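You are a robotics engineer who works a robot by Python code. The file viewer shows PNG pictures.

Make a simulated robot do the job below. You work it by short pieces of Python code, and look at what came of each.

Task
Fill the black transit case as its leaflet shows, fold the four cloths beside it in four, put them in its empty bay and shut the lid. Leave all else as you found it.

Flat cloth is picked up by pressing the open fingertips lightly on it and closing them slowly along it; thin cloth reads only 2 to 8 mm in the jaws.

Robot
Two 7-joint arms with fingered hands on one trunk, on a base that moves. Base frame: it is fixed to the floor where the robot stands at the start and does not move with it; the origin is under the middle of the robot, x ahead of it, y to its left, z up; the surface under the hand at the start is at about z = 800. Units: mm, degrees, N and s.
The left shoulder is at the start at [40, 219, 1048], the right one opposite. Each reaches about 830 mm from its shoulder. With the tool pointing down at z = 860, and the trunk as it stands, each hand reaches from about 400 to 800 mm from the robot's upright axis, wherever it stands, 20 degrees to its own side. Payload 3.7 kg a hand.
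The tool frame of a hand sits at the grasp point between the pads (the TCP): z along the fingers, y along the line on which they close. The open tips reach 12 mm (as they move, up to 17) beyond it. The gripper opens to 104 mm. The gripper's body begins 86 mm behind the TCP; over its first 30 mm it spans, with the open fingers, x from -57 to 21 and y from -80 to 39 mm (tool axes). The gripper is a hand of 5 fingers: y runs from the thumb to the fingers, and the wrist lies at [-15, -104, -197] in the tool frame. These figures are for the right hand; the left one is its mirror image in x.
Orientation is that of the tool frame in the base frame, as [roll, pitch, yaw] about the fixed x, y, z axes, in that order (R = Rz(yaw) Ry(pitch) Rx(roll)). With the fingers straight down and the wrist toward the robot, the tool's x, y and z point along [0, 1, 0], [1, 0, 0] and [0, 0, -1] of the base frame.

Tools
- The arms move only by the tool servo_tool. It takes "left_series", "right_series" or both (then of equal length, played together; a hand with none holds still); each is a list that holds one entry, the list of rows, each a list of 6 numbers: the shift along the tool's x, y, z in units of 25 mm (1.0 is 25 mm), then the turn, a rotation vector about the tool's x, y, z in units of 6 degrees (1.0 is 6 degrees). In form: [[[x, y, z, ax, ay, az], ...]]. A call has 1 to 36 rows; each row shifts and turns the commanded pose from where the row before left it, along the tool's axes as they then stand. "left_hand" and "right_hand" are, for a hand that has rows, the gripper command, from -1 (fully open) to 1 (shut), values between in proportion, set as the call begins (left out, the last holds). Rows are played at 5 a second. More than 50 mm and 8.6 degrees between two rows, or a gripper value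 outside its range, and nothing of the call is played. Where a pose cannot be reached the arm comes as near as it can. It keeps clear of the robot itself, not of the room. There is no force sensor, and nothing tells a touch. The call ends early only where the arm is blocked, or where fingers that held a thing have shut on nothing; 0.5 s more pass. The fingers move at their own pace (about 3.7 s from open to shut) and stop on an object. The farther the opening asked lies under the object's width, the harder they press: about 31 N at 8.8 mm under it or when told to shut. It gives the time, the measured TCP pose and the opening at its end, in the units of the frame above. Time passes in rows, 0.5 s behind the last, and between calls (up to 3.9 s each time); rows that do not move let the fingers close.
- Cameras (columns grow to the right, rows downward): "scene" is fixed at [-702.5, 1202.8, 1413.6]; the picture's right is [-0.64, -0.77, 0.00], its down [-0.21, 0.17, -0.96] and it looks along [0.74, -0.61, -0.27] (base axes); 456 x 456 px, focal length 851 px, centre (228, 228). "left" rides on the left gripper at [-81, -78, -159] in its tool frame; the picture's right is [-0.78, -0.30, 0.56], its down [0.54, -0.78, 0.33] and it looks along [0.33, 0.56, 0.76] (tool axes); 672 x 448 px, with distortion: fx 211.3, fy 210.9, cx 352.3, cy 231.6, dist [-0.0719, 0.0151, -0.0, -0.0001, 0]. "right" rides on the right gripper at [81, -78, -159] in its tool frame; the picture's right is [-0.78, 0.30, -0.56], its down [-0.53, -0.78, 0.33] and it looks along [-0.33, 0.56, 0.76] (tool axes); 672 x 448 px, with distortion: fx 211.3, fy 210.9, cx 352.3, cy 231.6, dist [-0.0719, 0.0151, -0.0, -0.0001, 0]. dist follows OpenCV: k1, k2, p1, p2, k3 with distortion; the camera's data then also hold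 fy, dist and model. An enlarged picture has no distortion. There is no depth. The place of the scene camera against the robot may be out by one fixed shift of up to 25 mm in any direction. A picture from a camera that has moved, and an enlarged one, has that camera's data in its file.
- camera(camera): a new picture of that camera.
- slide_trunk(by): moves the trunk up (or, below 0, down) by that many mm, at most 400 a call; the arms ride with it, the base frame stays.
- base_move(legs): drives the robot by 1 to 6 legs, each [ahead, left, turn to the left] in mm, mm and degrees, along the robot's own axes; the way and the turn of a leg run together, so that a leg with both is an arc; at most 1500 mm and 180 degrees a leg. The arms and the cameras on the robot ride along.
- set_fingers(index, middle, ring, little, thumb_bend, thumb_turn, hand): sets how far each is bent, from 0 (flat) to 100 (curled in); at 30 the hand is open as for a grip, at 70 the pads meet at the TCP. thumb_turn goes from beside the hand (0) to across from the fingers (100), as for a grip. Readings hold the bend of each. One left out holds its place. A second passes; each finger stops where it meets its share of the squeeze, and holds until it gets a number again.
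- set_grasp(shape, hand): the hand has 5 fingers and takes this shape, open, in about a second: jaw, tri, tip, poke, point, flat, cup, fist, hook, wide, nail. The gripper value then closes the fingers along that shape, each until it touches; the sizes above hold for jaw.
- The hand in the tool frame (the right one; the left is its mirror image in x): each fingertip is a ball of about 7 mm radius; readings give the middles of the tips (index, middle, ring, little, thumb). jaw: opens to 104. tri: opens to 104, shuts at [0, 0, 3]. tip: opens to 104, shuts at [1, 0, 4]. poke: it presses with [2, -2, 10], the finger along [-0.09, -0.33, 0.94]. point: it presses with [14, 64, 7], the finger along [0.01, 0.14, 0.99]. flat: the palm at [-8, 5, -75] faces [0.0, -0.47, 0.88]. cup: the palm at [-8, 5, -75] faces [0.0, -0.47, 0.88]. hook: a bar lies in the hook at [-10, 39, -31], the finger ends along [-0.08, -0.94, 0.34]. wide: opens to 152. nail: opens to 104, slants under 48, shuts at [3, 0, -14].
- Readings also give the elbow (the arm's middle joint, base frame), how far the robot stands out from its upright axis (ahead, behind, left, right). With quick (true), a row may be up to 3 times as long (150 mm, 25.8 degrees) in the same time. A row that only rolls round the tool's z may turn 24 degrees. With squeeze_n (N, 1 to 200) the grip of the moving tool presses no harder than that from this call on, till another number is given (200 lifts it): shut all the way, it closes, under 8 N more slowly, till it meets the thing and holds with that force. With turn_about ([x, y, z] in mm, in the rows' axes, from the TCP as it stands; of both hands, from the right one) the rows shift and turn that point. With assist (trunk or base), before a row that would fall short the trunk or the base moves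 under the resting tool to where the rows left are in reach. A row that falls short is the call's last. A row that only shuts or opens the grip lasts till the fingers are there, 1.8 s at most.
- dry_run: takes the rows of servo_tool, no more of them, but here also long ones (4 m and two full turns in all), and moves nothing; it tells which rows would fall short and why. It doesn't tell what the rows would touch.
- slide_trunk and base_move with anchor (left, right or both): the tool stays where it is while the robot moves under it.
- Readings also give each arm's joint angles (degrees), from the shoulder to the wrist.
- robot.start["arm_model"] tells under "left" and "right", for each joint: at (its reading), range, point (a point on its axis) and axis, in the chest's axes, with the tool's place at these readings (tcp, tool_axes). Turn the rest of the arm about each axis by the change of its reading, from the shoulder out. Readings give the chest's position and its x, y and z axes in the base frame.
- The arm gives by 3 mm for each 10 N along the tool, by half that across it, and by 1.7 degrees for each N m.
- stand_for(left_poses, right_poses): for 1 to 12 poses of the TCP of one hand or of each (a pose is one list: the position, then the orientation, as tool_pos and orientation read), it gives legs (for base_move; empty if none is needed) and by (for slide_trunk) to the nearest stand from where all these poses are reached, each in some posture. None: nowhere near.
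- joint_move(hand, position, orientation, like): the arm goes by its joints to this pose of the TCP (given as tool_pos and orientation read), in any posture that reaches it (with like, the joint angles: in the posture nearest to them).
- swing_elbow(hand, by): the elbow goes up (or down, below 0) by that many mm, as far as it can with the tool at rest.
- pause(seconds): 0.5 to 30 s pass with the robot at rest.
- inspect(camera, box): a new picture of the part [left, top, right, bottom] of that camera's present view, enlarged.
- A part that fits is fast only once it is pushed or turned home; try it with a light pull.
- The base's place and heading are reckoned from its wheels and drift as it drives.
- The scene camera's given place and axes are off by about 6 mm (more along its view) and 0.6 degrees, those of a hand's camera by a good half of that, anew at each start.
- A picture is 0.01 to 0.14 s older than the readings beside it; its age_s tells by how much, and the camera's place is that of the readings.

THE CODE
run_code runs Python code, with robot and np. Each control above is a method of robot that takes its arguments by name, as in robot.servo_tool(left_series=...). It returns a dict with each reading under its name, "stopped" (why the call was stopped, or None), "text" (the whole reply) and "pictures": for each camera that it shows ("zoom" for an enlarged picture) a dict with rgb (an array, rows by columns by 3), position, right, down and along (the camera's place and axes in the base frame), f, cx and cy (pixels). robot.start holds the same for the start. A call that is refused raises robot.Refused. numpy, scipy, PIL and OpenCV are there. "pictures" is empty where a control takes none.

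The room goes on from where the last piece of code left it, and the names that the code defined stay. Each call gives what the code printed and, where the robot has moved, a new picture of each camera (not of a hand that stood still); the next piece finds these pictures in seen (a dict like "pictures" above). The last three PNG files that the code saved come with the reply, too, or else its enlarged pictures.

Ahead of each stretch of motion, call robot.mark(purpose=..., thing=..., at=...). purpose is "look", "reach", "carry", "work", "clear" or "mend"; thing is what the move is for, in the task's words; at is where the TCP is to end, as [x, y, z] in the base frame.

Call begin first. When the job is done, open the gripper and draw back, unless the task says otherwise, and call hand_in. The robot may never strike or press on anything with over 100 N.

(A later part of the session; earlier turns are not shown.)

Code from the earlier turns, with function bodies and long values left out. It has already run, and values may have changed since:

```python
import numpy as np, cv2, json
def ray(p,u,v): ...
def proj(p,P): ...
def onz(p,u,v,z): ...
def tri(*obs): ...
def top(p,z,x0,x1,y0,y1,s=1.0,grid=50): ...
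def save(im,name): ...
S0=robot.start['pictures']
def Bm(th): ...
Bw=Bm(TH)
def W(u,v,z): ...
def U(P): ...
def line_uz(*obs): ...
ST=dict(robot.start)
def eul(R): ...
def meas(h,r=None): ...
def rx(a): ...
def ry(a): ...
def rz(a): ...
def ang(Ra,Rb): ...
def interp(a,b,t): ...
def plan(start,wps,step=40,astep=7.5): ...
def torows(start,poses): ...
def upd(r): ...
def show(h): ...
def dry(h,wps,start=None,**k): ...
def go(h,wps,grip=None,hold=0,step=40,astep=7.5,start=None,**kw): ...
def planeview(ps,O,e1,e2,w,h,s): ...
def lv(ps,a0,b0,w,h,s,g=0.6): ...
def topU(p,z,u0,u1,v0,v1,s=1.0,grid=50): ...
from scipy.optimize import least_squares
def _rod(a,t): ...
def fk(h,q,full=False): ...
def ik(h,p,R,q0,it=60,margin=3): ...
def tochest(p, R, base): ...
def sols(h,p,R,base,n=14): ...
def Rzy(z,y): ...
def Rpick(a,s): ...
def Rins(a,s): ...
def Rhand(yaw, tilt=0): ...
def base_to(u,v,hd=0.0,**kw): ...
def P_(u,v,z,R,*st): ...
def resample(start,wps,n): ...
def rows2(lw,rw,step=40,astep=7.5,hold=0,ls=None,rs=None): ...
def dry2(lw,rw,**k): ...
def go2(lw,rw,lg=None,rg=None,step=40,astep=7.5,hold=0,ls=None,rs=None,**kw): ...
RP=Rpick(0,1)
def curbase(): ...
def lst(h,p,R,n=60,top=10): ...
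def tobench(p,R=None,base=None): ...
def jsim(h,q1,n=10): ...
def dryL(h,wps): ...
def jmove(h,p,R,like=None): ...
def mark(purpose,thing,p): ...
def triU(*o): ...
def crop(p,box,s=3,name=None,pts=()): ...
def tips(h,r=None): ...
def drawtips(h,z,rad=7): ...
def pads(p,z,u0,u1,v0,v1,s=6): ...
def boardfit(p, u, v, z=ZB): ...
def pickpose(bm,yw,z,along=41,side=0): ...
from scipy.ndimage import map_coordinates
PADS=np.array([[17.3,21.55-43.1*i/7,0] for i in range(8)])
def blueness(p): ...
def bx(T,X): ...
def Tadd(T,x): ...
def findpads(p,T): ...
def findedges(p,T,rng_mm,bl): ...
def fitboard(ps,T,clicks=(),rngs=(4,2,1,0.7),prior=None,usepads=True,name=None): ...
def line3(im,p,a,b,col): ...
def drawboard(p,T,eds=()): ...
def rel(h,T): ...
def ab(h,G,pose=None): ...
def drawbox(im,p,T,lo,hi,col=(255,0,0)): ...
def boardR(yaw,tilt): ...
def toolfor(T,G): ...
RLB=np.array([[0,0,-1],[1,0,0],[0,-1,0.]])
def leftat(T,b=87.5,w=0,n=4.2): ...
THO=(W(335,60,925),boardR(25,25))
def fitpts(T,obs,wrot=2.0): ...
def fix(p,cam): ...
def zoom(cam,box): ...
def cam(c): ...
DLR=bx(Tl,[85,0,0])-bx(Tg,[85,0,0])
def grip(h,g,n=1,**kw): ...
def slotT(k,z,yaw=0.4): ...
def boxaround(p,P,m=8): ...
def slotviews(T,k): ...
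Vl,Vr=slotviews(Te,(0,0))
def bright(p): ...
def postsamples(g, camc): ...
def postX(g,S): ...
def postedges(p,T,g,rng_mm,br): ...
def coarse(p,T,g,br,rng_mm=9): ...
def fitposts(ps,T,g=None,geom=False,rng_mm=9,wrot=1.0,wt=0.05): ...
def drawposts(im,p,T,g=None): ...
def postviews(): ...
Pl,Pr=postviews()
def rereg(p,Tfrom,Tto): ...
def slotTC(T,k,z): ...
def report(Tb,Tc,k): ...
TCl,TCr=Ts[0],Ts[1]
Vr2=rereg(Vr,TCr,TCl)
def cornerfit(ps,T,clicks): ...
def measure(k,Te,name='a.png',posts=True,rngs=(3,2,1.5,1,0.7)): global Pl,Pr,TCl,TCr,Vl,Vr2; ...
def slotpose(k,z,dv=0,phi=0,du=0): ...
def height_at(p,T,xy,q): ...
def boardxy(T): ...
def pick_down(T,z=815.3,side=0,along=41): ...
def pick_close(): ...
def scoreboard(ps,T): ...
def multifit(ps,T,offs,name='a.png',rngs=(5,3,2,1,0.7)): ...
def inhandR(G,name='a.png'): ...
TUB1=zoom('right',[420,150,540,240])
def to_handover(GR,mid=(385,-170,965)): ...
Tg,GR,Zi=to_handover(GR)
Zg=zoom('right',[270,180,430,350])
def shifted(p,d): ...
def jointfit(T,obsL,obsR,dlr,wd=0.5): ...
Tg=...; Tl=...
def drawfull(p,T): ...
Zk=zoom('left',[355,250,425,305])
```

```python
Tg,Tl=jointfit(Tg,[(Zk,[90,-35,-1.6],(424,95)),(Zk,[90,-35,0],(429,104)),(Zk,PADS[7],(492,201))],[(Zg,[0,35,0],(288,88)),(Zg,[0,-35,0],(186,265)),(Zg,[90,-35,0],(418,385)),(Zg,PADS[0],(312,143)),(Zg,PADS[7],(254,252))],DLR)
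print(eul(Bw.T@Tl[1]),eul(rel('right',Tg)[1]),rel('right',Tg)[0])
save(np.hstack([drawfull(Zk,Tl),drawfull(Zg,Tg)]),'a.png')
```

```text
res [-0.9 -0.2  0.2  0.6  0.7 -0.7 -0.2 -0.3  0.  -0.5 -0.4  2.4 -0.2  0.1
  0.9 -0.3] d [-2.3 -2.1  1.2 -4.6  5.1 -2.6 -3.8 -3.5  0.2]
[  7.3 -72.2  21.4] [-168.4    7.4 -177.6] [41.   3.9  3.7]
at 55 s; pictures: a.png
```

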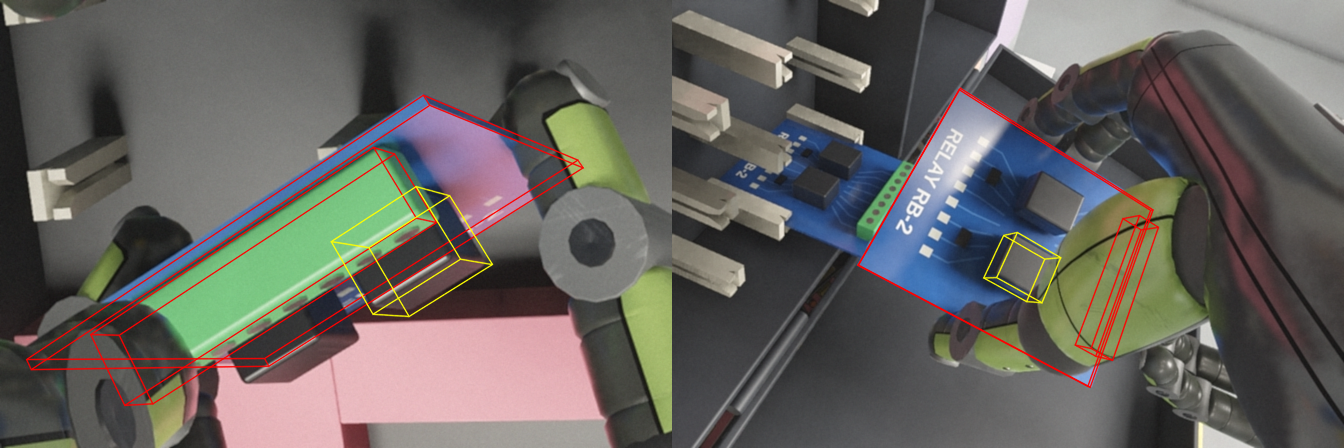

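```python
def blueness(p):
    im=p['rgb'].astype(np.float32);im=cv2.GaussianBlur(im,(0,0),0.8)
    return 1.8*(im[...,2]-im[...,1])/(im[...,2]+im[...,1]+25)
def findedges(p,T,rng_mm,bl):
    out=[];H,Wd=bl.shape
    E=[([0,w,0],[-1,0,0]) for w in np.linspace(-33,33,23)]+[([b,s*35,0],[0,s,0]) for b in np.linspace(2,88,30) for s in (1,-1)]
    camb=T[1].T@(p['position']-T[0])
    E+=[([90,w,0],[1,0,0]) for w in (np.linspace(-33,33,23) if camb[0]>120 else (-33.5,-32,-30.5,30.5,32,33.5))]
    for X,nv in E:
        X=np.array(X,float);nv=np.array(nv,float)
        if (camb-X)@nv>0: X=X+[0,0,-1.6]
        q0=proj(p,bx(T,X));tv=np.cross([0,0,1],nv);d=proj(p,bx(T,X+tv))-q0;n2=np.array([d[1],-d[0]]);n2/=np.linalg.norm(n2)
        n2*=np.sign((proj(p,bx(T,X+nv))-q0)@n2);sc=p['f']/np.linalg.norm(bx(T,X)-p['position'])
        ts=np.arange(-rng_mm-1.0,rng_mm+1.0,0.1);uv=q0+ts[:,None]*n2*sc
        if uv.min()<2 or uv[:,0].max()>Wd-3 or uv[:,1].max()>H-3: continue
        v=map_coordinates(bl,[uv[:,1],uv[:,0]],order=1)
        outv=np.median(v[-6:]);ins=np.percentile(v,85)
        if ins<0.18 or outv>ins-0.15 or outv>0.2 or outv<-0.25: continue
        mid=(ins+outv)/2;k=np.where((v[:-1]>=mid)&(v[1:]<mid))[0]
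        if len(k)<1: continue
        k=k[-1];f=(v[k]-mid)/(v[k]-v[k+1]);out.append((X,uv[k]+(uv[k+1]-uv[k])*f,n2))
    return out
def register():
    global TCl,TCr,Pl,Pr
    Pl,Pr=postviews()
    (TCl,),_=fitposts([Pl],TCl,rng_mm=5);(TCr,),_=fitposts([Pr],TCr,rng_mm=6)
register()
Zg2=rereg(Zg,TCr,TCl)
Tl=fitboard([Zk,Zg2],Tl,clicks=[(Zk,[90,-35,-1.6],(424,95)),(Zk,PADS[7],(492,201)),(Zg2,[0,35,0],(288,88)),(Zg2,[0,-35,0],(186,265)),(Zg2,[90,-35,0],(418,385))],rngs=(2,1.5,1,0.7),name='b.png')
save(np.hstack([drawfull(Zk,Tl),drawfull(Zg2,Tl)]),'a.png');print(U(Tl[0]-Tg[0]))
save(np.hstack([drawposts(Pl['rgb'].copy(),Pl,TCl),drawposts(Pr['rgb'].copy(),Pr,TCr)]),'c.png')
```

```text
posts: n 86 origin [391.5  77.8 849.5] eul [-0.4 -0.2  0.6]
med 0.09
posts: n 42 origin [390.7  76.7 852.7] eul [-0.1 -0.8  0.9]
med 0.06
fit: pads 5 edges [39, 35] med res 0.1 origin [337.3  67.5 916.1] eul [  6.3 -71.9  21.8]
[ 0.4  0.8 -2.9]
at 55 s; pictures: b.png, a.png, c.png
```

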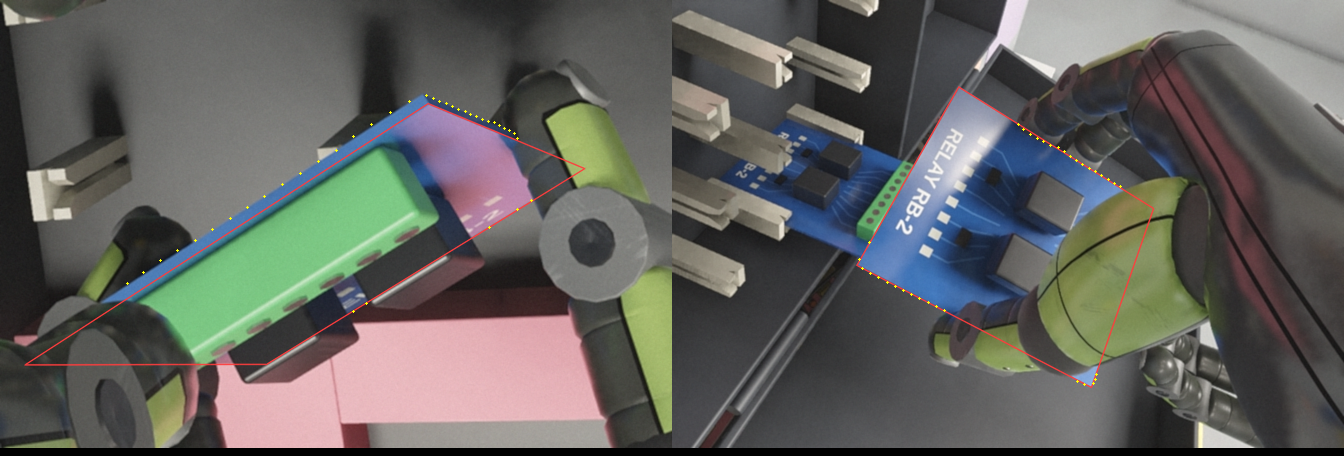

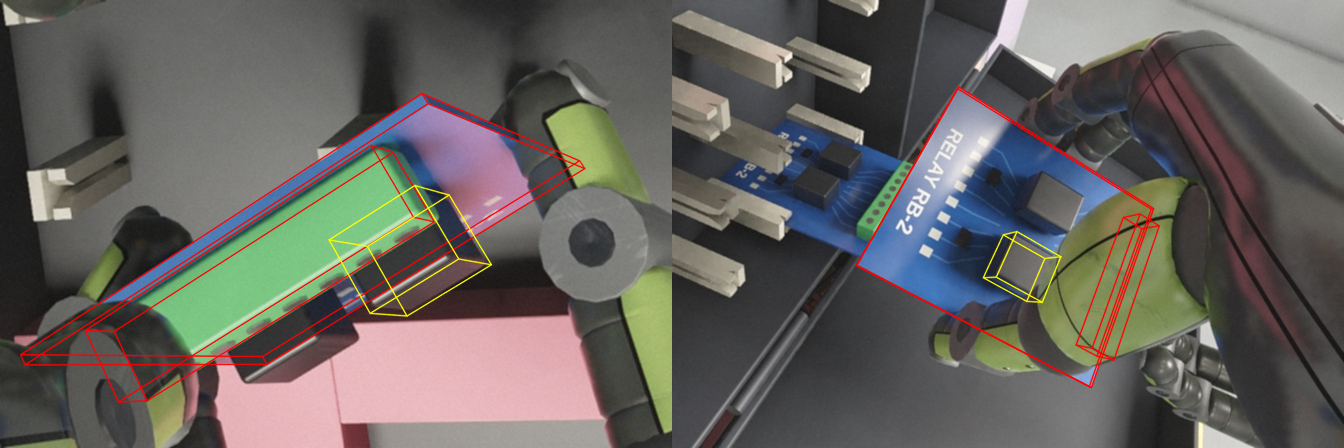

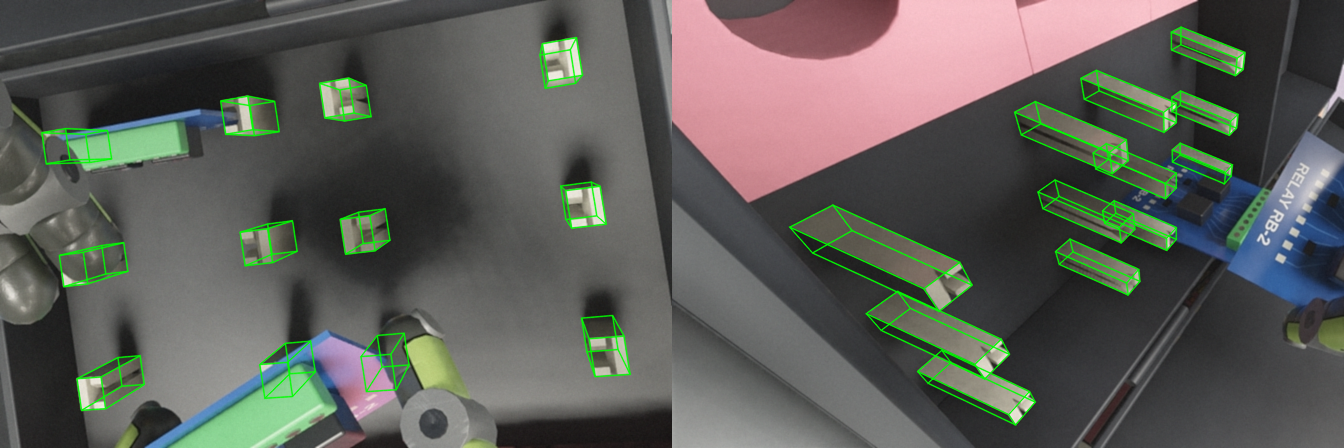

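```python
def take(Tl):
    tg=leftat(Tl,87.3,0,3.8);mark('reach','relay board',U(tg[0]))
    go('left',[leftat(Tl,108,0,3.8)+(15,),tg+(10,)],astep=5,squeeze_n=8)
    grip('left',1,squeeze_n=8)
    Zi=zoom('left',[310,215,420,330]);c=proj(S0['scene'],tg[0]);Q=zoom('scene',[c[0]-38,c[1]-30,c[0]+38,c[1]+46])
    save(Zi['rgb'],'a.png');save(Q['rgb'],'b.png')
take(Tl)
```

```text
left uvz [ 358.9   74.7 1000.9] eul [-162.1   -2.2  117.9] gap 35.3 q [-38.0, 138.5, 56.4, 107.6, 107.0, -84.5, 82.5] elbow [ 132.   285.6 1236.2] t 57.7
  err [-0.3 -1.2  0.6] 0.3
None gap 6.0 [[-8.8, 9.9, 4.0], [9.3, 9.1, 5.0], [24.5, -6.2, -60.1], [35.4, -6.8, -65.3], [0.2, -13.1, 3.7]]
at 60 s; pictures: scene, left, a.png, b.png
```

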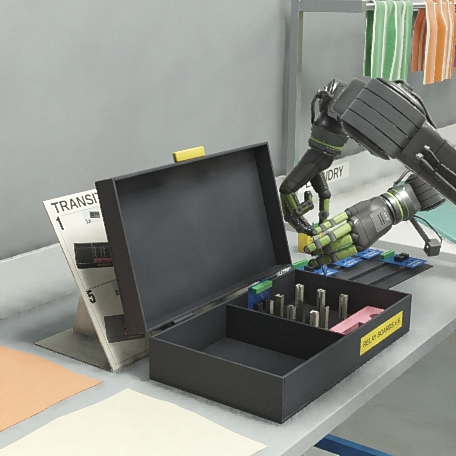

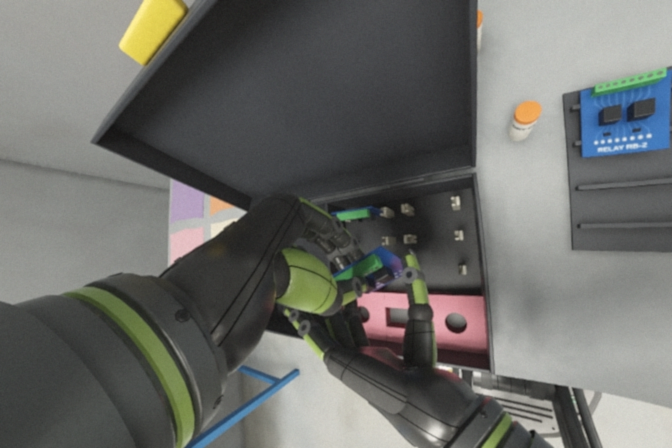

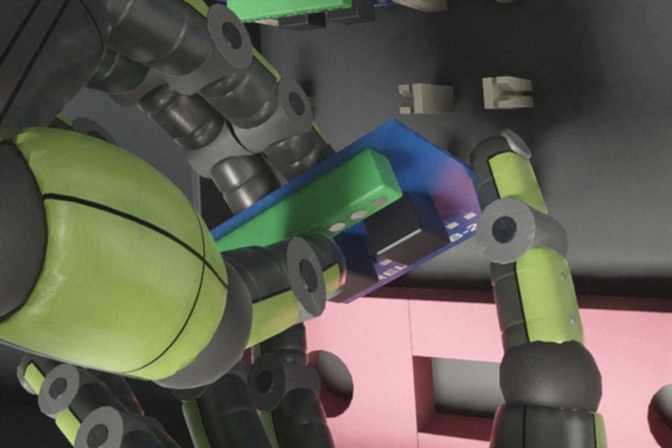

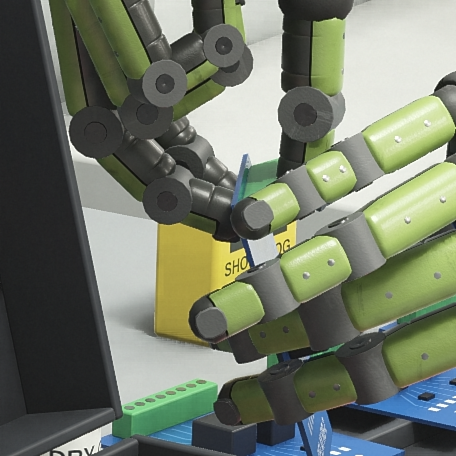

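```python
pr_=meas('right');p0=cam('right')
camG=(pr_[1].T@(p0['position']-pr_[0]),[pr_[1].T@p0[k] for k in ('right','down','along')])
def fakecam(pose):
    q=dict(p0);q['position']=pose[0]+pose[1]@camG[0]
    for k,v in zip(('right','down','along'),camG[1]): q[k]=pose[1]@v
    return q
for P,f in [((300,-60,990),0.2),((310,-90,990),0.3),((330,-130,995),0.45)]:
    pose=(W(*P),interp(pr_,(pr_[0],Bw@RP),f)[1]);q=fakecam(pose)
    print(P,U(q['position']),[proj(q,bx(TCl,[x,y,z])).round(0).tolist() for x in (-48,48) for y in (-90,90) for z in (0,70)])
```

```text
(300, -60, 990) [ 152.  -180.5 1024.6] [[264.0, 239.0], [310.0, 251.0], [319.0, 182.0], [353.0, 188.0], [277.0, 282.0], [316.0, 294.0], [322.0, 221.0], [351.0, 228.0]]
(310, -90, 990) [ 163.2 -205.2 1042.8] [[281.0, 227.0], [324.0, 234.0], [329.0, 175.0], [361.0, 177.0], [297.0, 270.0], [333.0, 278.0], [335.0, 213.0], [364.0, 217.0]]
(330, -130, 995) [ 189.  -237.  1074.3] [[297.0, 210.0], [334.0, 210.0], [338.0, 163.0], [368.0, 159.0], [318.0, 252.0], [351.0, 254.0], [350.0, 199.0], [377.0, 198.0]]
at 60 s; pictures: none, as the robot has not moved
```

```python
GL0=(np.array([0,1.0,87.3]),RLB.T)
def release_and_carry(k,zpre=14):
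    mark('clear','relay board',(290,-45,988))
    upd(robot.set_fingers(hand='right',index=37,middle=37,thumb_bend=41))
    print(ST['left_fingertips'],ST['right_fingertips'])
    Zg=rereg(zoom('right',[270,180,430,350]),TCr,TCl);Zi=zoom('left',[335,230,430,315])
    T=multifit([Zi,Zg],ab('left',GL0),[(0,0,0),(0,0,3),(0,0,-3),(0,3,0),(0,-3,0)],'c.png',rngs=(4,3,2,1,0.7));G=rel('left',T);print('in left',G[0],eul(G[1]@RLB))
    return G
def carry(k,G,zpre=14):
    pr=meas('right');back=(pr[0]+pr[1]@[0,1,-42],pr[1]);view=(W(290,-45,988),interp(pr,(pr[0],Bw@RP),0.15)[1])
    pl=meas('left');a=toolfor(slotpose(k,62,0.8,-3),G);b=toolfor(slotpose(k,zpre,0.8,-3),G)
    mark('carry','relay board',U(b[0]))
    Rr=plan(pr,[back+(14,),view+(30,)]);n0=4 if k[0]<2 else 6
    Ll=[pl]*n0+plan(pl,[a+(25,),b+(14,)],astep=6)
    n=max(len(Rr),len(Ll));Rr+=[Rr[-1]]*(n-len(Rr));Ll+=[Ll[-1]]*(n-len(Ll))
    A=dict(left_series=[torows(pl,Ll)],right_series=[torows(pr,Rr)])
    t=robot.dry_run(**A)['text'].split('\n')[0];print(t)
    if 'every row' not in t: return
    r=upd(robot.servo_tool(**A));print(r['stopped']);show('left');show('right')
    register()
    global Vl,Vr2
    Te=ab('left',G);Vl,Vr=slotviews(Te,k);Vr2=rereg(Vr,TCr,TCl)
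    T=multifit([Vl,Vr2],Te,[(0,0,0),(0,0,4),(0,0,-4),(0,4,0),(0,-4,0)],rngs=(4,3,2,1,0.7));report(T,TCl,k);G=rel('left',T);print('in left',G[0],eul(G[1]@RLB),ST['left_fingertips'])
    return G
K=(0,1)
GL=release_and_carry(K)
```

```text
[[-8.4, 10.0, 4.1], [8.6, 9.2, 4.7], [25.4, -3.5, -65.7], [36.8, -5.1, -71.6], [0.2, -13.1, 3.7]] [[5.7, 50.9, 4.1], [-11.7, 50.2, 3.1], [-31.4, 89.4, -15.4], [-50.6, 73.5, -32.7], [2.8, -46.4, 3.2]]
score 114
fit: pads 8 edges [59, 40] med res 0.12 origin [337.4  65.2 915.3] eul [  2.5 -71.5  26.5]
in left [-1.7  3.9 88.6] [ 0.6 -1.6 -0.5]
at 61 s; pictures: scene, right, c.png
```

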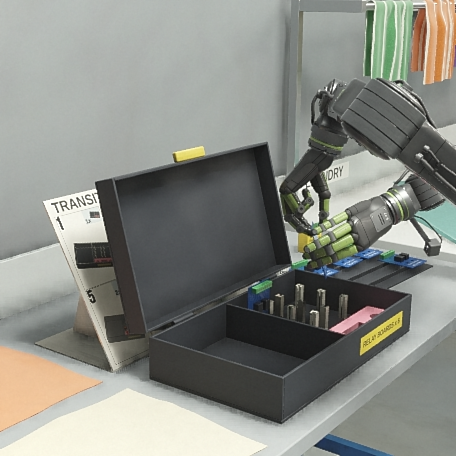

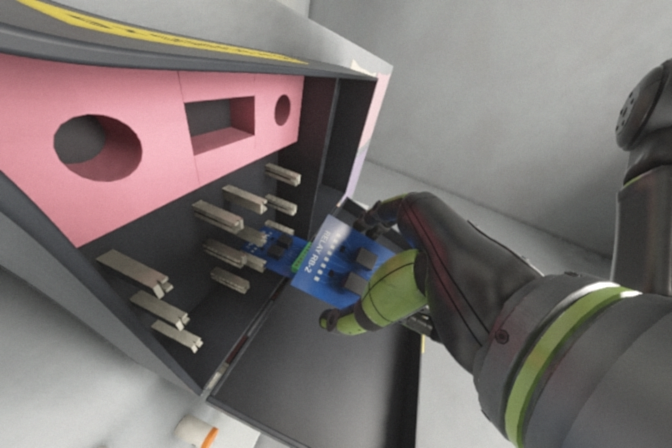

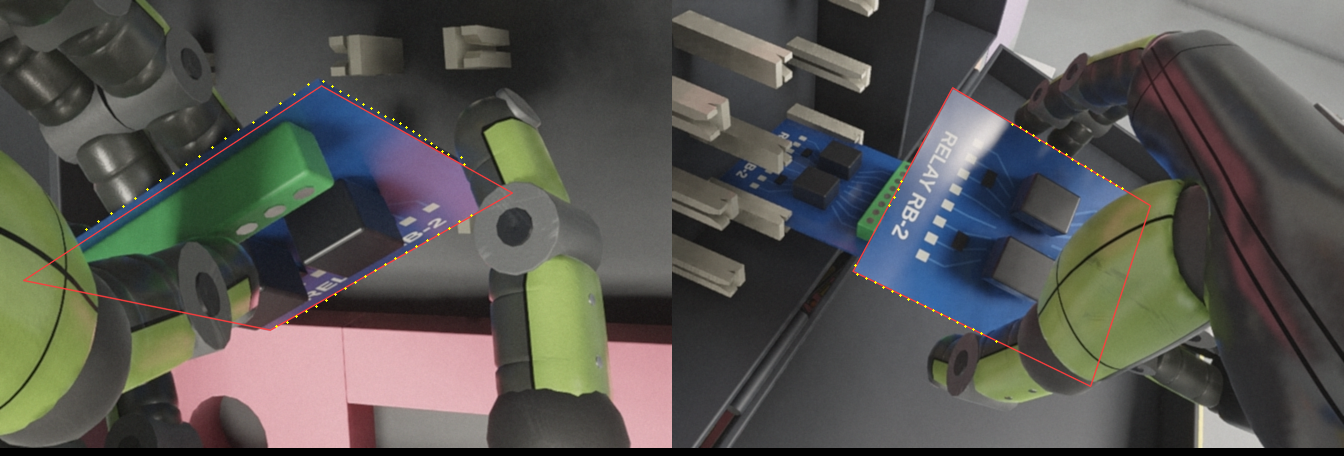

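```python
GL=carry(K,GL)
```

```text
every row is in reach
None
left uvz [434.6  20.4 951.8] eul [179.5  -4.   90. ] gap 6.9 q [-47.3, 144.0, 55.9, 111.2, 81.1, -62.9, 74.4] elbow [ 173.2  261.  1220.9] t 65.1
right uvz [289.4 -44.5 988.6] eul [-177.    55.3 -161.5] gap 81.3 q [94.0, 23.1, -76.8, 135.5, 49.4, -64.5, -3.9] elbow [ 265.2 -457.6 1074.1] t 65.1
posts: n 42 origin [390.4  78.  850.1] eul [-0.2  0.   0.2]
med 0.1
posts: n 45 origin [390.3  77.8 853.4] eul [ 0.1 -0.6  1. ]
med 0.09
score 185
fit: pads 11 edges [72, 91] med res 0.1 origin [438.9  25.9 864.1] eul [ 93.  -87.  -90.9]
foot L [-0.1  1.6 15.8] foot R [ 2.2  1.8 11.9] top [  0.9  -3.3 103.7]
in left [-0.5  3.5 87.9] [ 0.5 -1.  -2.1] [[-8.4, 10.0, 4.1], [8.3, 8.8, 4.1], [25.4, -3.5, -65.7], [36.8, -5.1, -71.6], [0.0, -13.8, 3.2]]
at 65 s; pictures: scene, right, left, a.png
```

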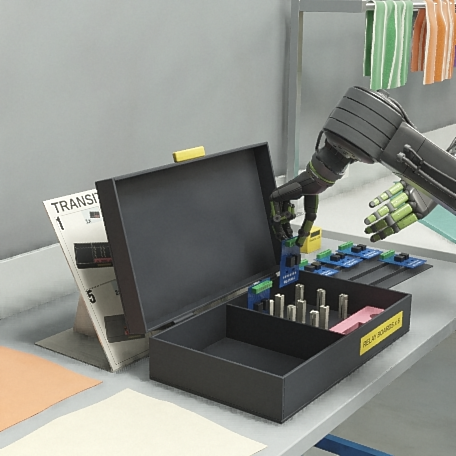

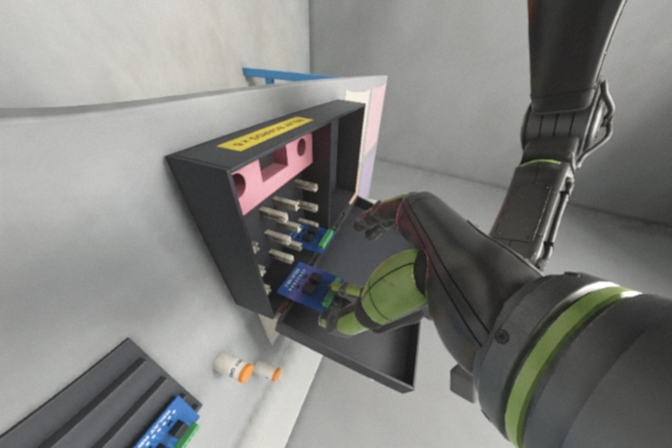

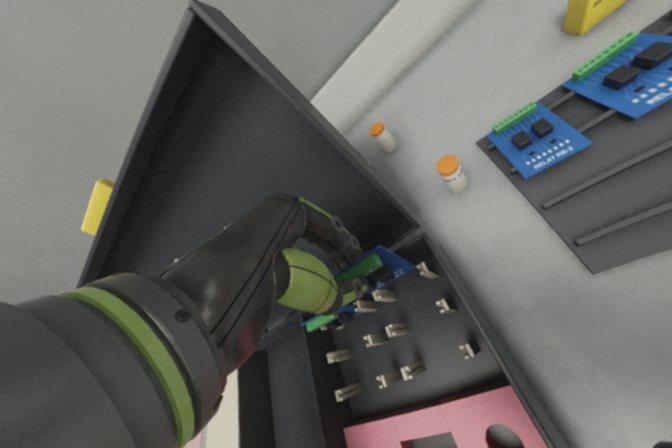

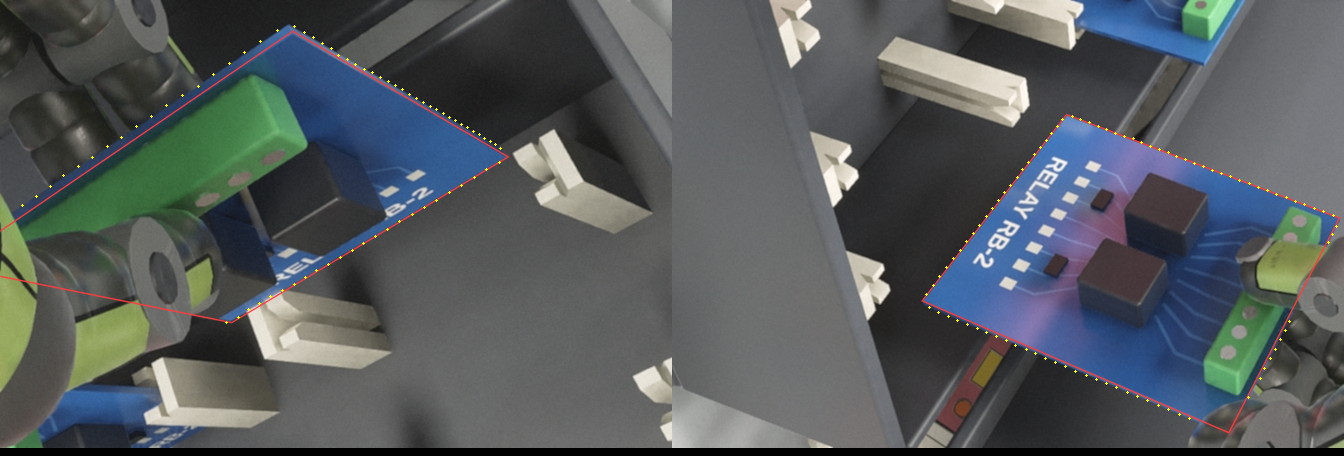

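```python
def feet(Tb,k):
    S=slotTC(TCl,k,0);return [(bx(Tb,X)-S[0])@TCl[1]-[0,X[1],0] for X in ([0,35,0],[0,-35,0])]
def insert1(k,G):
    mark('work','relay board',U(toolfor(slotpose(k,-46),G)[0]))
    go('left',[toolfor(slotpose(k,5,1.0,-3),G)+(5,),toolfor(slotpose(k,-0.3,1.0,-3),G)+(3,)],astep=2)
    Tb,G=measure(k,ab('left',G));L,R=feet(Tb,k)
    ok=abs(L[0])<2.2 and abs(R[0])<2.2 and -0.8<R[1]<2.5 and R[2]<-0.8
    print('ok',ok);return G,ok
def insert2(k,G):
    go('left',[toolfor(slotpose(k,-0.8,-0.7,-3),G),toolfor(slotpose(k,-5,-0.7,-2),G)+(2.2,),toolfor(slotpose(k,-12,-0.2,0),G)+(3.5,)],astep=2)
    Tb,G=measure(k,ab('left',G));L,R=feet(Tb,k)
    ok=abs(L[0])<1.3 and abs(R[0])<1.3 and abs(R[1])<1.3 and L[2]<-8 and R[2]<-8
    print('ok',ok);return G,ok
def insert3(k,G):
    go('left',[toolfor(slotpose(k,-39),G)+(9,),toolfor(slotpose(k,-47.5),G)+(4.3,)],astep=2)
    Te=ab('left',G);Te=(Te[0]+[0,0,1.0],Te[1])
    Tb,G=measure(k,Te);return G
GL,ok=insert1(K,GL)
if ok: GL,ok=insert2(K,GL)
if ok: GL=insert3(K,GL)
```

```text
left uvz [433.9  19.9 938.4] eul [179.6  -4.   88.4] gap 5.6 q [-48.4, 143.6, 55.0, 112.3, 79.1, -61.1, 74.6] elbow [ 175.8  262.3 1216. ] t 66.2
  err [ 0.2 -0.1  0.8] 0.3
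posts: n 44 origin [390.3  77.8 850.1] eul [-0.   0.1  0.2]
med 0.09
posts: n 42 origin [390.3  77.8 853.4] eul [ 0.1 -0.6  0.9]
med 0.08
fit: pads 10 edges [58, 94] med res 0.11 origin [441.6  22.  850.8] eul [ 161.7  -87.2 -162.6]
foot L [ 4.5 -2.   1.2] foot R [ 3.1 -2.   0.1] top [-0.5 -3.4 90.5]
in hand [-3.8  7.  87.6] [-2.2 -3.1 -0.7]
ok False
at 66 s; pictures: scene, left, a.png
```

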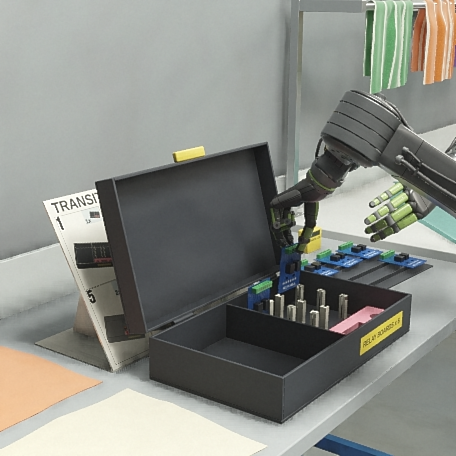

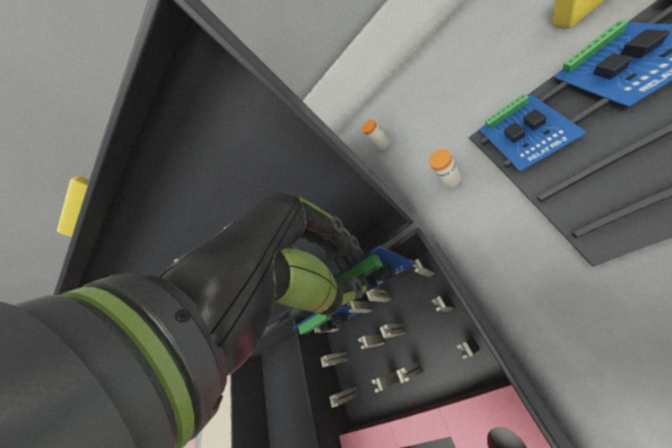

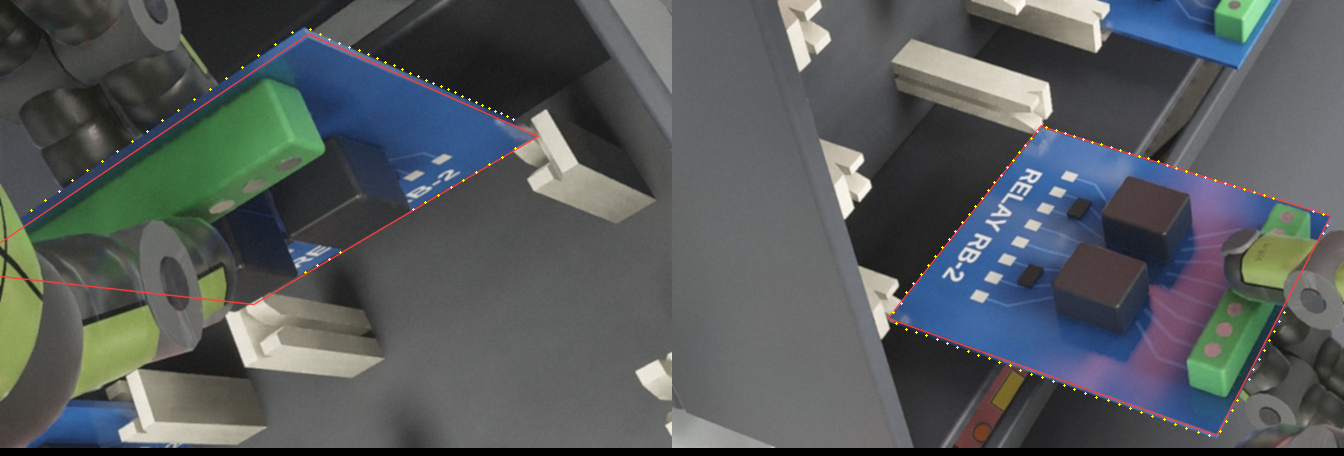

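```python
print(ST['left_fingertips'],ST['left_bend'])
p,R=meas('left');mark('mend','relay board',U(p+[0,0,5]))
go('left',[(p+[0,0,5],R,5)])
print(ST['left_fingertips'],ST['left_bend'])
Tb,GL=measure(K,ab('left',GL),posts=False,name='b.png')
r=upd(robot.set_fingers(hand='left',index=70,middle=70,thumb_bend=70))
print(ST['left_fingertips'],ST['left_bend'],ST['left_finger_gap'])
Tb,GL=measure(K,ab('left',GL),posts=False)
```

```text
[[-8.3, 9.3, 3.8], [8.8, 9.8, 4.4], [25.4, -3.5, -65.7], [36.8, -5.1, -71.6], [-0.5, -14.3, 3.9]] [69.0, 68.0, 100.0, 100.0, 68.0, 100.0]
left uvz [433.9  19.4 942.6] eul [179.6  -4.   88.4] gap 5.5 q [-48.0, 143.6, 55.2, 112.0, 79.9, -61.3, 74.0] elbow [ 174.7  262.4 1216.9] t 66.8
  err [-0.  -0.5 -0.8] 0.0
[[-8.3, 9.3, 3.8], [8.8, 9.8, 4.4], [25.4, -3.5, -65.7], [36.8, -5.1, -71.6], [-0.5, -14.3, 3.9]] [69.0, 68.0, 100.0, 100.0, 68.0, 100.0]
fit: pads 10 edges [60, 97] med res 0.13 origin [441.5  24.4 854.6] eul [ 133.2  -86.4 -134.1]
foot L [4.4 0.3 6.1] foot R [3.  0.4 2.8] top [-0.3 -3.7 94.3]
in hand [-0.9  6.8 88.2] [-2.  -1.4 -0.7]
[[-6.4, 9.7, 4.6], [9.3, 10.6, 4.7], [25.4, -3.5, -65.7], [36.8, -5.1, -71.6], [1.1, -14.1, 4.4]] [66.0, 66.0, 100.0, 100.0, 68.0, 100.0] 10.6
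fit: pads 11 edges [68, 93] med res 0.14 origin [436.9  30.  853.7] eul [ 74.5 -84.1 -77.3]
foot L [1.1 5.7 7.1] foot R [-2.7  6.2  0. ] top [ 1.1 -3.2 93.1]
in hand [ 4.3  1.9 89.5] [1.9 1.7 1.3]
at 68 s; pictures: scene, left, b.png, a.png
```

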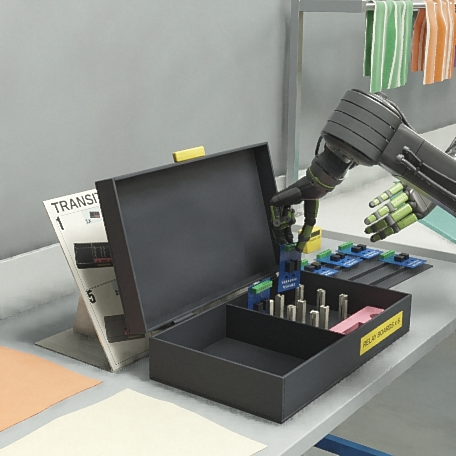

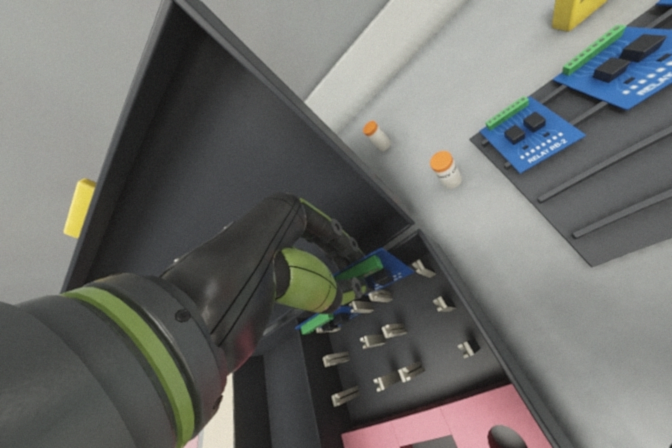

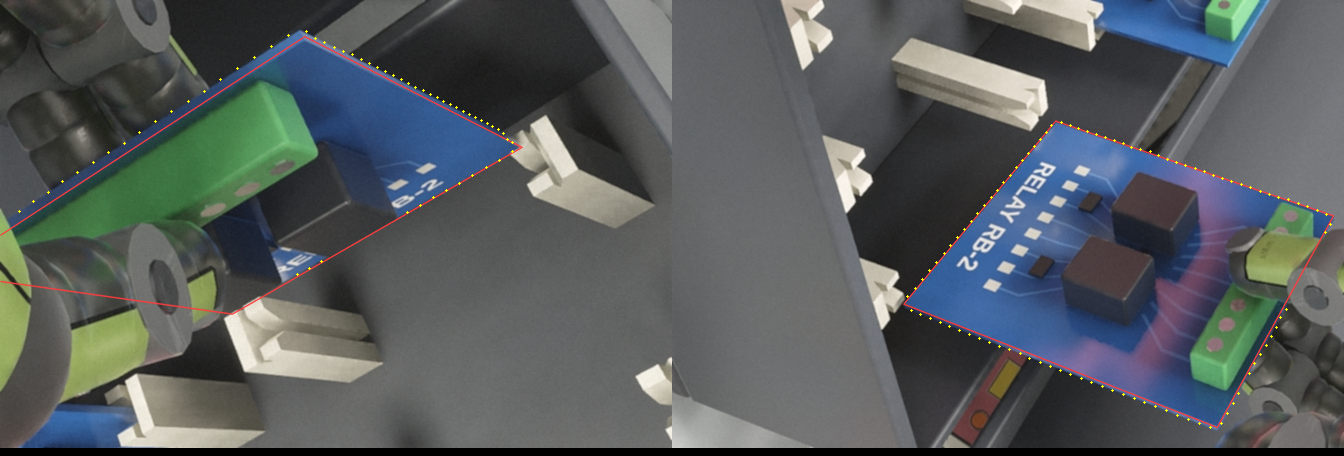

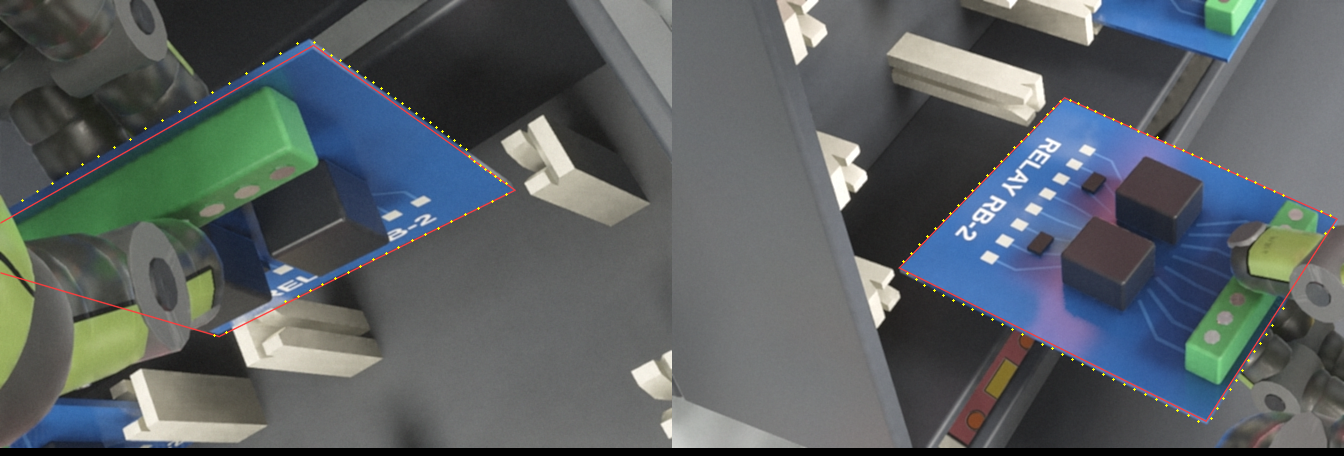

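```python
go('left',[toolfor(slotpose(K,3.2,1.0,-3),GL)+(3,)],astep=2)
print(ST['left_fingertips'])
Tb,GL=measure(K,ab('left',GL))
```

```text
left uvz [433.1  18.6 942.3] eul [177.8  -1.1  91.5] gap 10.6 q [-47.8, 142.6, 55.0, 114.0, 77.0, -60.8, 80.3] elbow [ 171.9  267.5 1216. ] t 68.8
  err [-0.  -0.2 -0.4] 0.3
[[-6.4, 9.7, 4.6], [9.3, 10.6, 4.7], [25.4, -3.5, -65.7], [36.8, -5.1, -71.6], [1.1, -14.1, 4.4]]
posts: n 47 origin [390.3  77.6 850.3] eul [-0.2  0.   0.2]
med 0.05
posts: n 49 origin [390.5  77.9 853.3] eul [ 0.1 -0.7  0.9]
med 0.1
fit: pads 11 edges [64, 96] med res 0.12 origin [437.7  24.6 853.5] eul [ 91.4 -87.  -91.2]
foot L [-0.   0.7  5. ] foot R [-0.1  0.8  1.1] top [-0.2 -4.3 92.9]
in hand [ 4.1  1.4 89. ] [2.1 1.9 1.4]
at 69 s; pictures: scene, left, a.png
```

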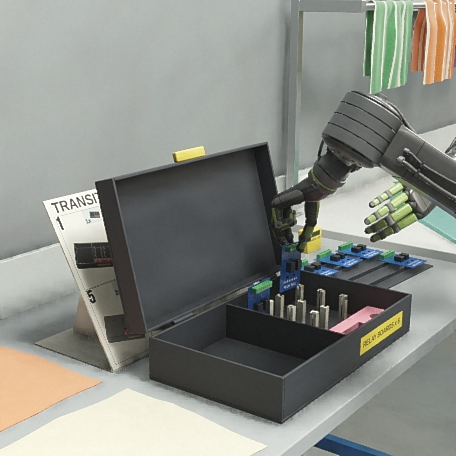

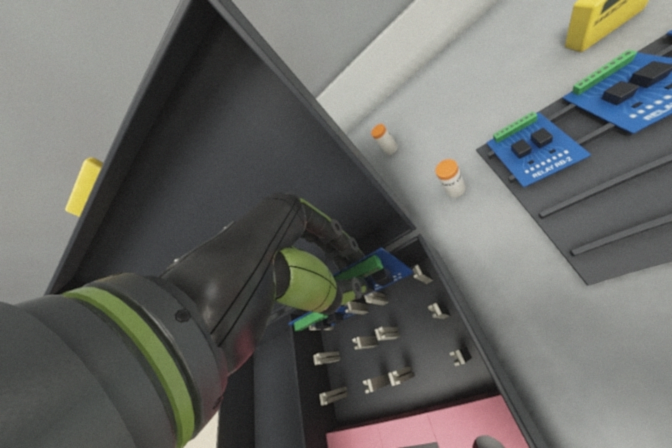

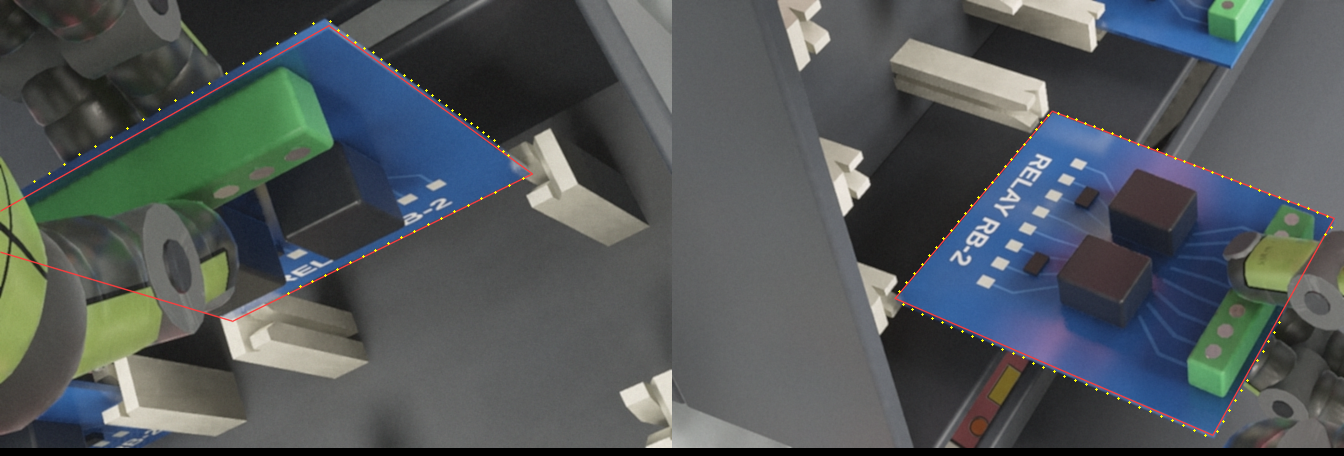

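```python
def insert12(k,G):
    mark('work','relay board',U(toolfor(slotpose(k,-46),G)[0]))
    go('left',[toolfor(slotpose(k,-0.3,0.9,-3),G)+(3,),toolfor(slotpose(k,-0.8,-0.7,-3),G),toolfor(slotpose(k,-5,-0.7,-2),G)+(2.2,),toolfor(slotpose(k,-12,-0.2,0),G)+(3.5,)],astep=2)
    Tb,G=measure(k,ab('left',G));L,R=feet(Tb,k)
    ok=abs(L[0])<1.3 and abs(R[0])<1.3 and abs(R[1])<1.3 and L[2]<-8 and R[2]<-8
    print('ok',ok);return G,ok
GL,ok=insert12(K,GL)
if ok: GL=insert3(K,GL)
```

```text
left uvz [433.3  23.5 927.3] eul [178.3   1.9  91.5] gap 10.6 q [-50.1, 139.5, 55.0, 114.9, 74.8, -58.5, 81.0] elbow [ 171.1  281.  1200.9] t 70.8
  err [ 0.1  0.9 -0.2] 0.4
posts: n 44 origin [390.3  77.7 850.3] eul [-0.2  0.   0.1]
med 0.08
posts: n 43 origin [390.4  77.8 853.3] eul [ 0.  -0.6  0.9]
med 0.07
fit: pads 11 edges [60, 84] med res 0.12 origin [437.4  24.1 838.6] eul [-53.8 -89.6  53.8]
foot L [ -0.2   0.4 -12. ] foot R [ -0.3   0.4 -11.9] top [ 0.1  0.6 78.1]
in hand [ 3.5  1.4 88.7] [2.  1.5 1.5]
ok True
left uvz [433.3  22.2 893.7] eul [178.2   1.9  91.3] gap 10.6 q [-53.6, 140.2, 52.7, 116.1, 68.6, -56.4, 85.9] elbow [ 181.7  278.3 1188.9] t 72.2
  err [ 0.1 -0.5  2. ] 0.4
posts: n 42 origin [389.8  77.7 850.1] eul [-0.1  0.3  0.2]
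med 0.1
posts: n 40 origin [390.2  77.8 853.5] eul [ 0.  -0.6  0.9]
med 0.09
fit: pads 6 edges [50, 52] med res 0.11 origin [437.1  23.8 804.9] eul [ -7.1 -89.3   7.5]
foot L [  0.1   0.1 -45. ] foot R [  0.4   0.1 -45. ] top [ 0.8 -0.  45. ]
in hand [ 4.4  1.  88.8] [2.5 1.8 0.9]
at 72 s; pictures: scene, left, a.png
```

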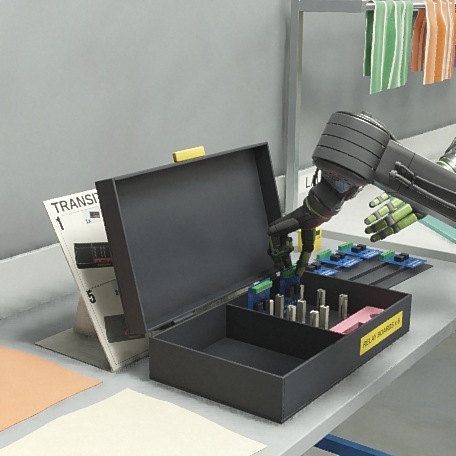

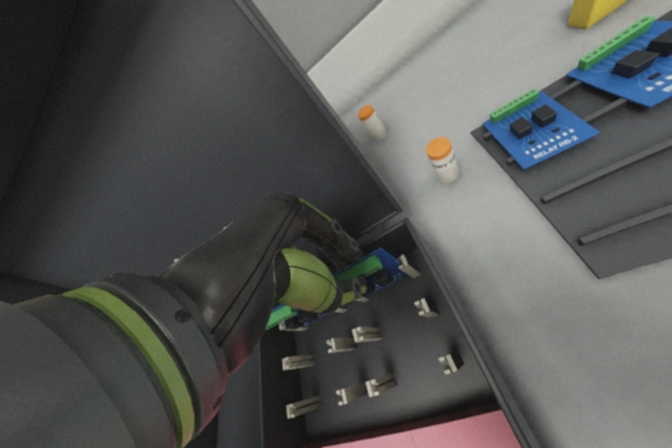

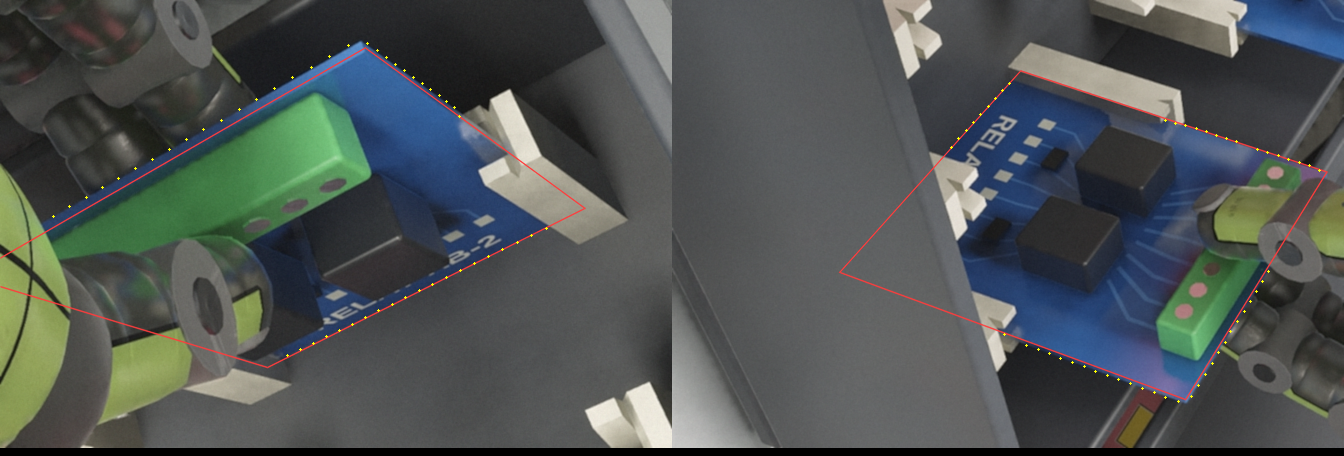

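```python
TUB2=zoom('left',[340,90,480,200]);TUB3=zoom('right',[200,335,300,400])
def next_board(hover,yaw,guess,ring=None):
    mark('clear','relay board',U(leftat(THO,135)[0]))
    upd(robot.set_fingers(hand='left',index=61,middle=61,thumb_bend=61));print(ST['left_fingertips'],ST['left_finger_gap'])
    p,R=meas('left');pr_=meas('right')
    mark('reach','relay board',(hover[0],hover[1],815))
    Ll=plan((p,R),[(p+[0,0,24],R,12),(p+W(-6,0,60),R,25),leftat(THO,132)+(35,)],astep=7)
    rw=[(W(340,-170,985),interp(pr_,(pr_[0],Bw@RP),0.5)[1]),P_(*hover,rz(yaw)@RP)]
    Rr=plan(pr_,rw,step=38,astep=7);n=max(len(Rr),len(Ll));Rr+=[Rr[-1]]*(n-len(Rr));Ll+=[Ll[-1]]*(n-len(Ll))
    A=dict(left_series=[torows((p,R),Ll)],right_series=[torows(pr_,Rr)])
    t=robot.dry_run(**A)['text'].split('\n')[0];print(t)
    if 'every row' not in t: return
    r=upd(robot.servo_tool(**A));print(r['stopped']);show('left');show('right')
    Zr=zoom('right',[250,215,420,365])
    return multifit([Zr],(W(*guess,814),Bw@rz(yaw)),[(0,0,0),(0,5,0),(0,-5,0),(5,0,0),(-5,0,0)])
T6=next_board((398,-402,872),-2.5,(357,-400))
```

```text
[[-6.7, 17.7, 4.9], [9.4, 18.8, 4.1], [25.4, -3.5, -65.7], [36.8, -5.1, -71.6], [2.0, -19.4, 3.1]] 22.3
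every row is in reach
None
left uvz [ 380.7   81.6 1044.7] eul [-155.1    0.4  115.3] gap 23.9 q [-39.1, 139.6, 58.4, 92.8, 115.4, -89.0, 68.3] elbow [ 138.1  280.1 1237.1] t 77.0
right uvz [ 398.6 -402.1  872.6] eul [-179.9   -0.1  177.7] gap 81.3 q [80.0, 59.9, -71.2, 87.6, 116.7, -81.6, -61.1] elbow [ 139.1 -615.9 1024. ] t 77.0
score 87
fit: pads 8 edges [74] med res 0.07 origin [ 354.5 -398.2  814.5] eul [ 0.3  0.  -2.6]
at 77 s; pictures: scene, right, left, a.png
```

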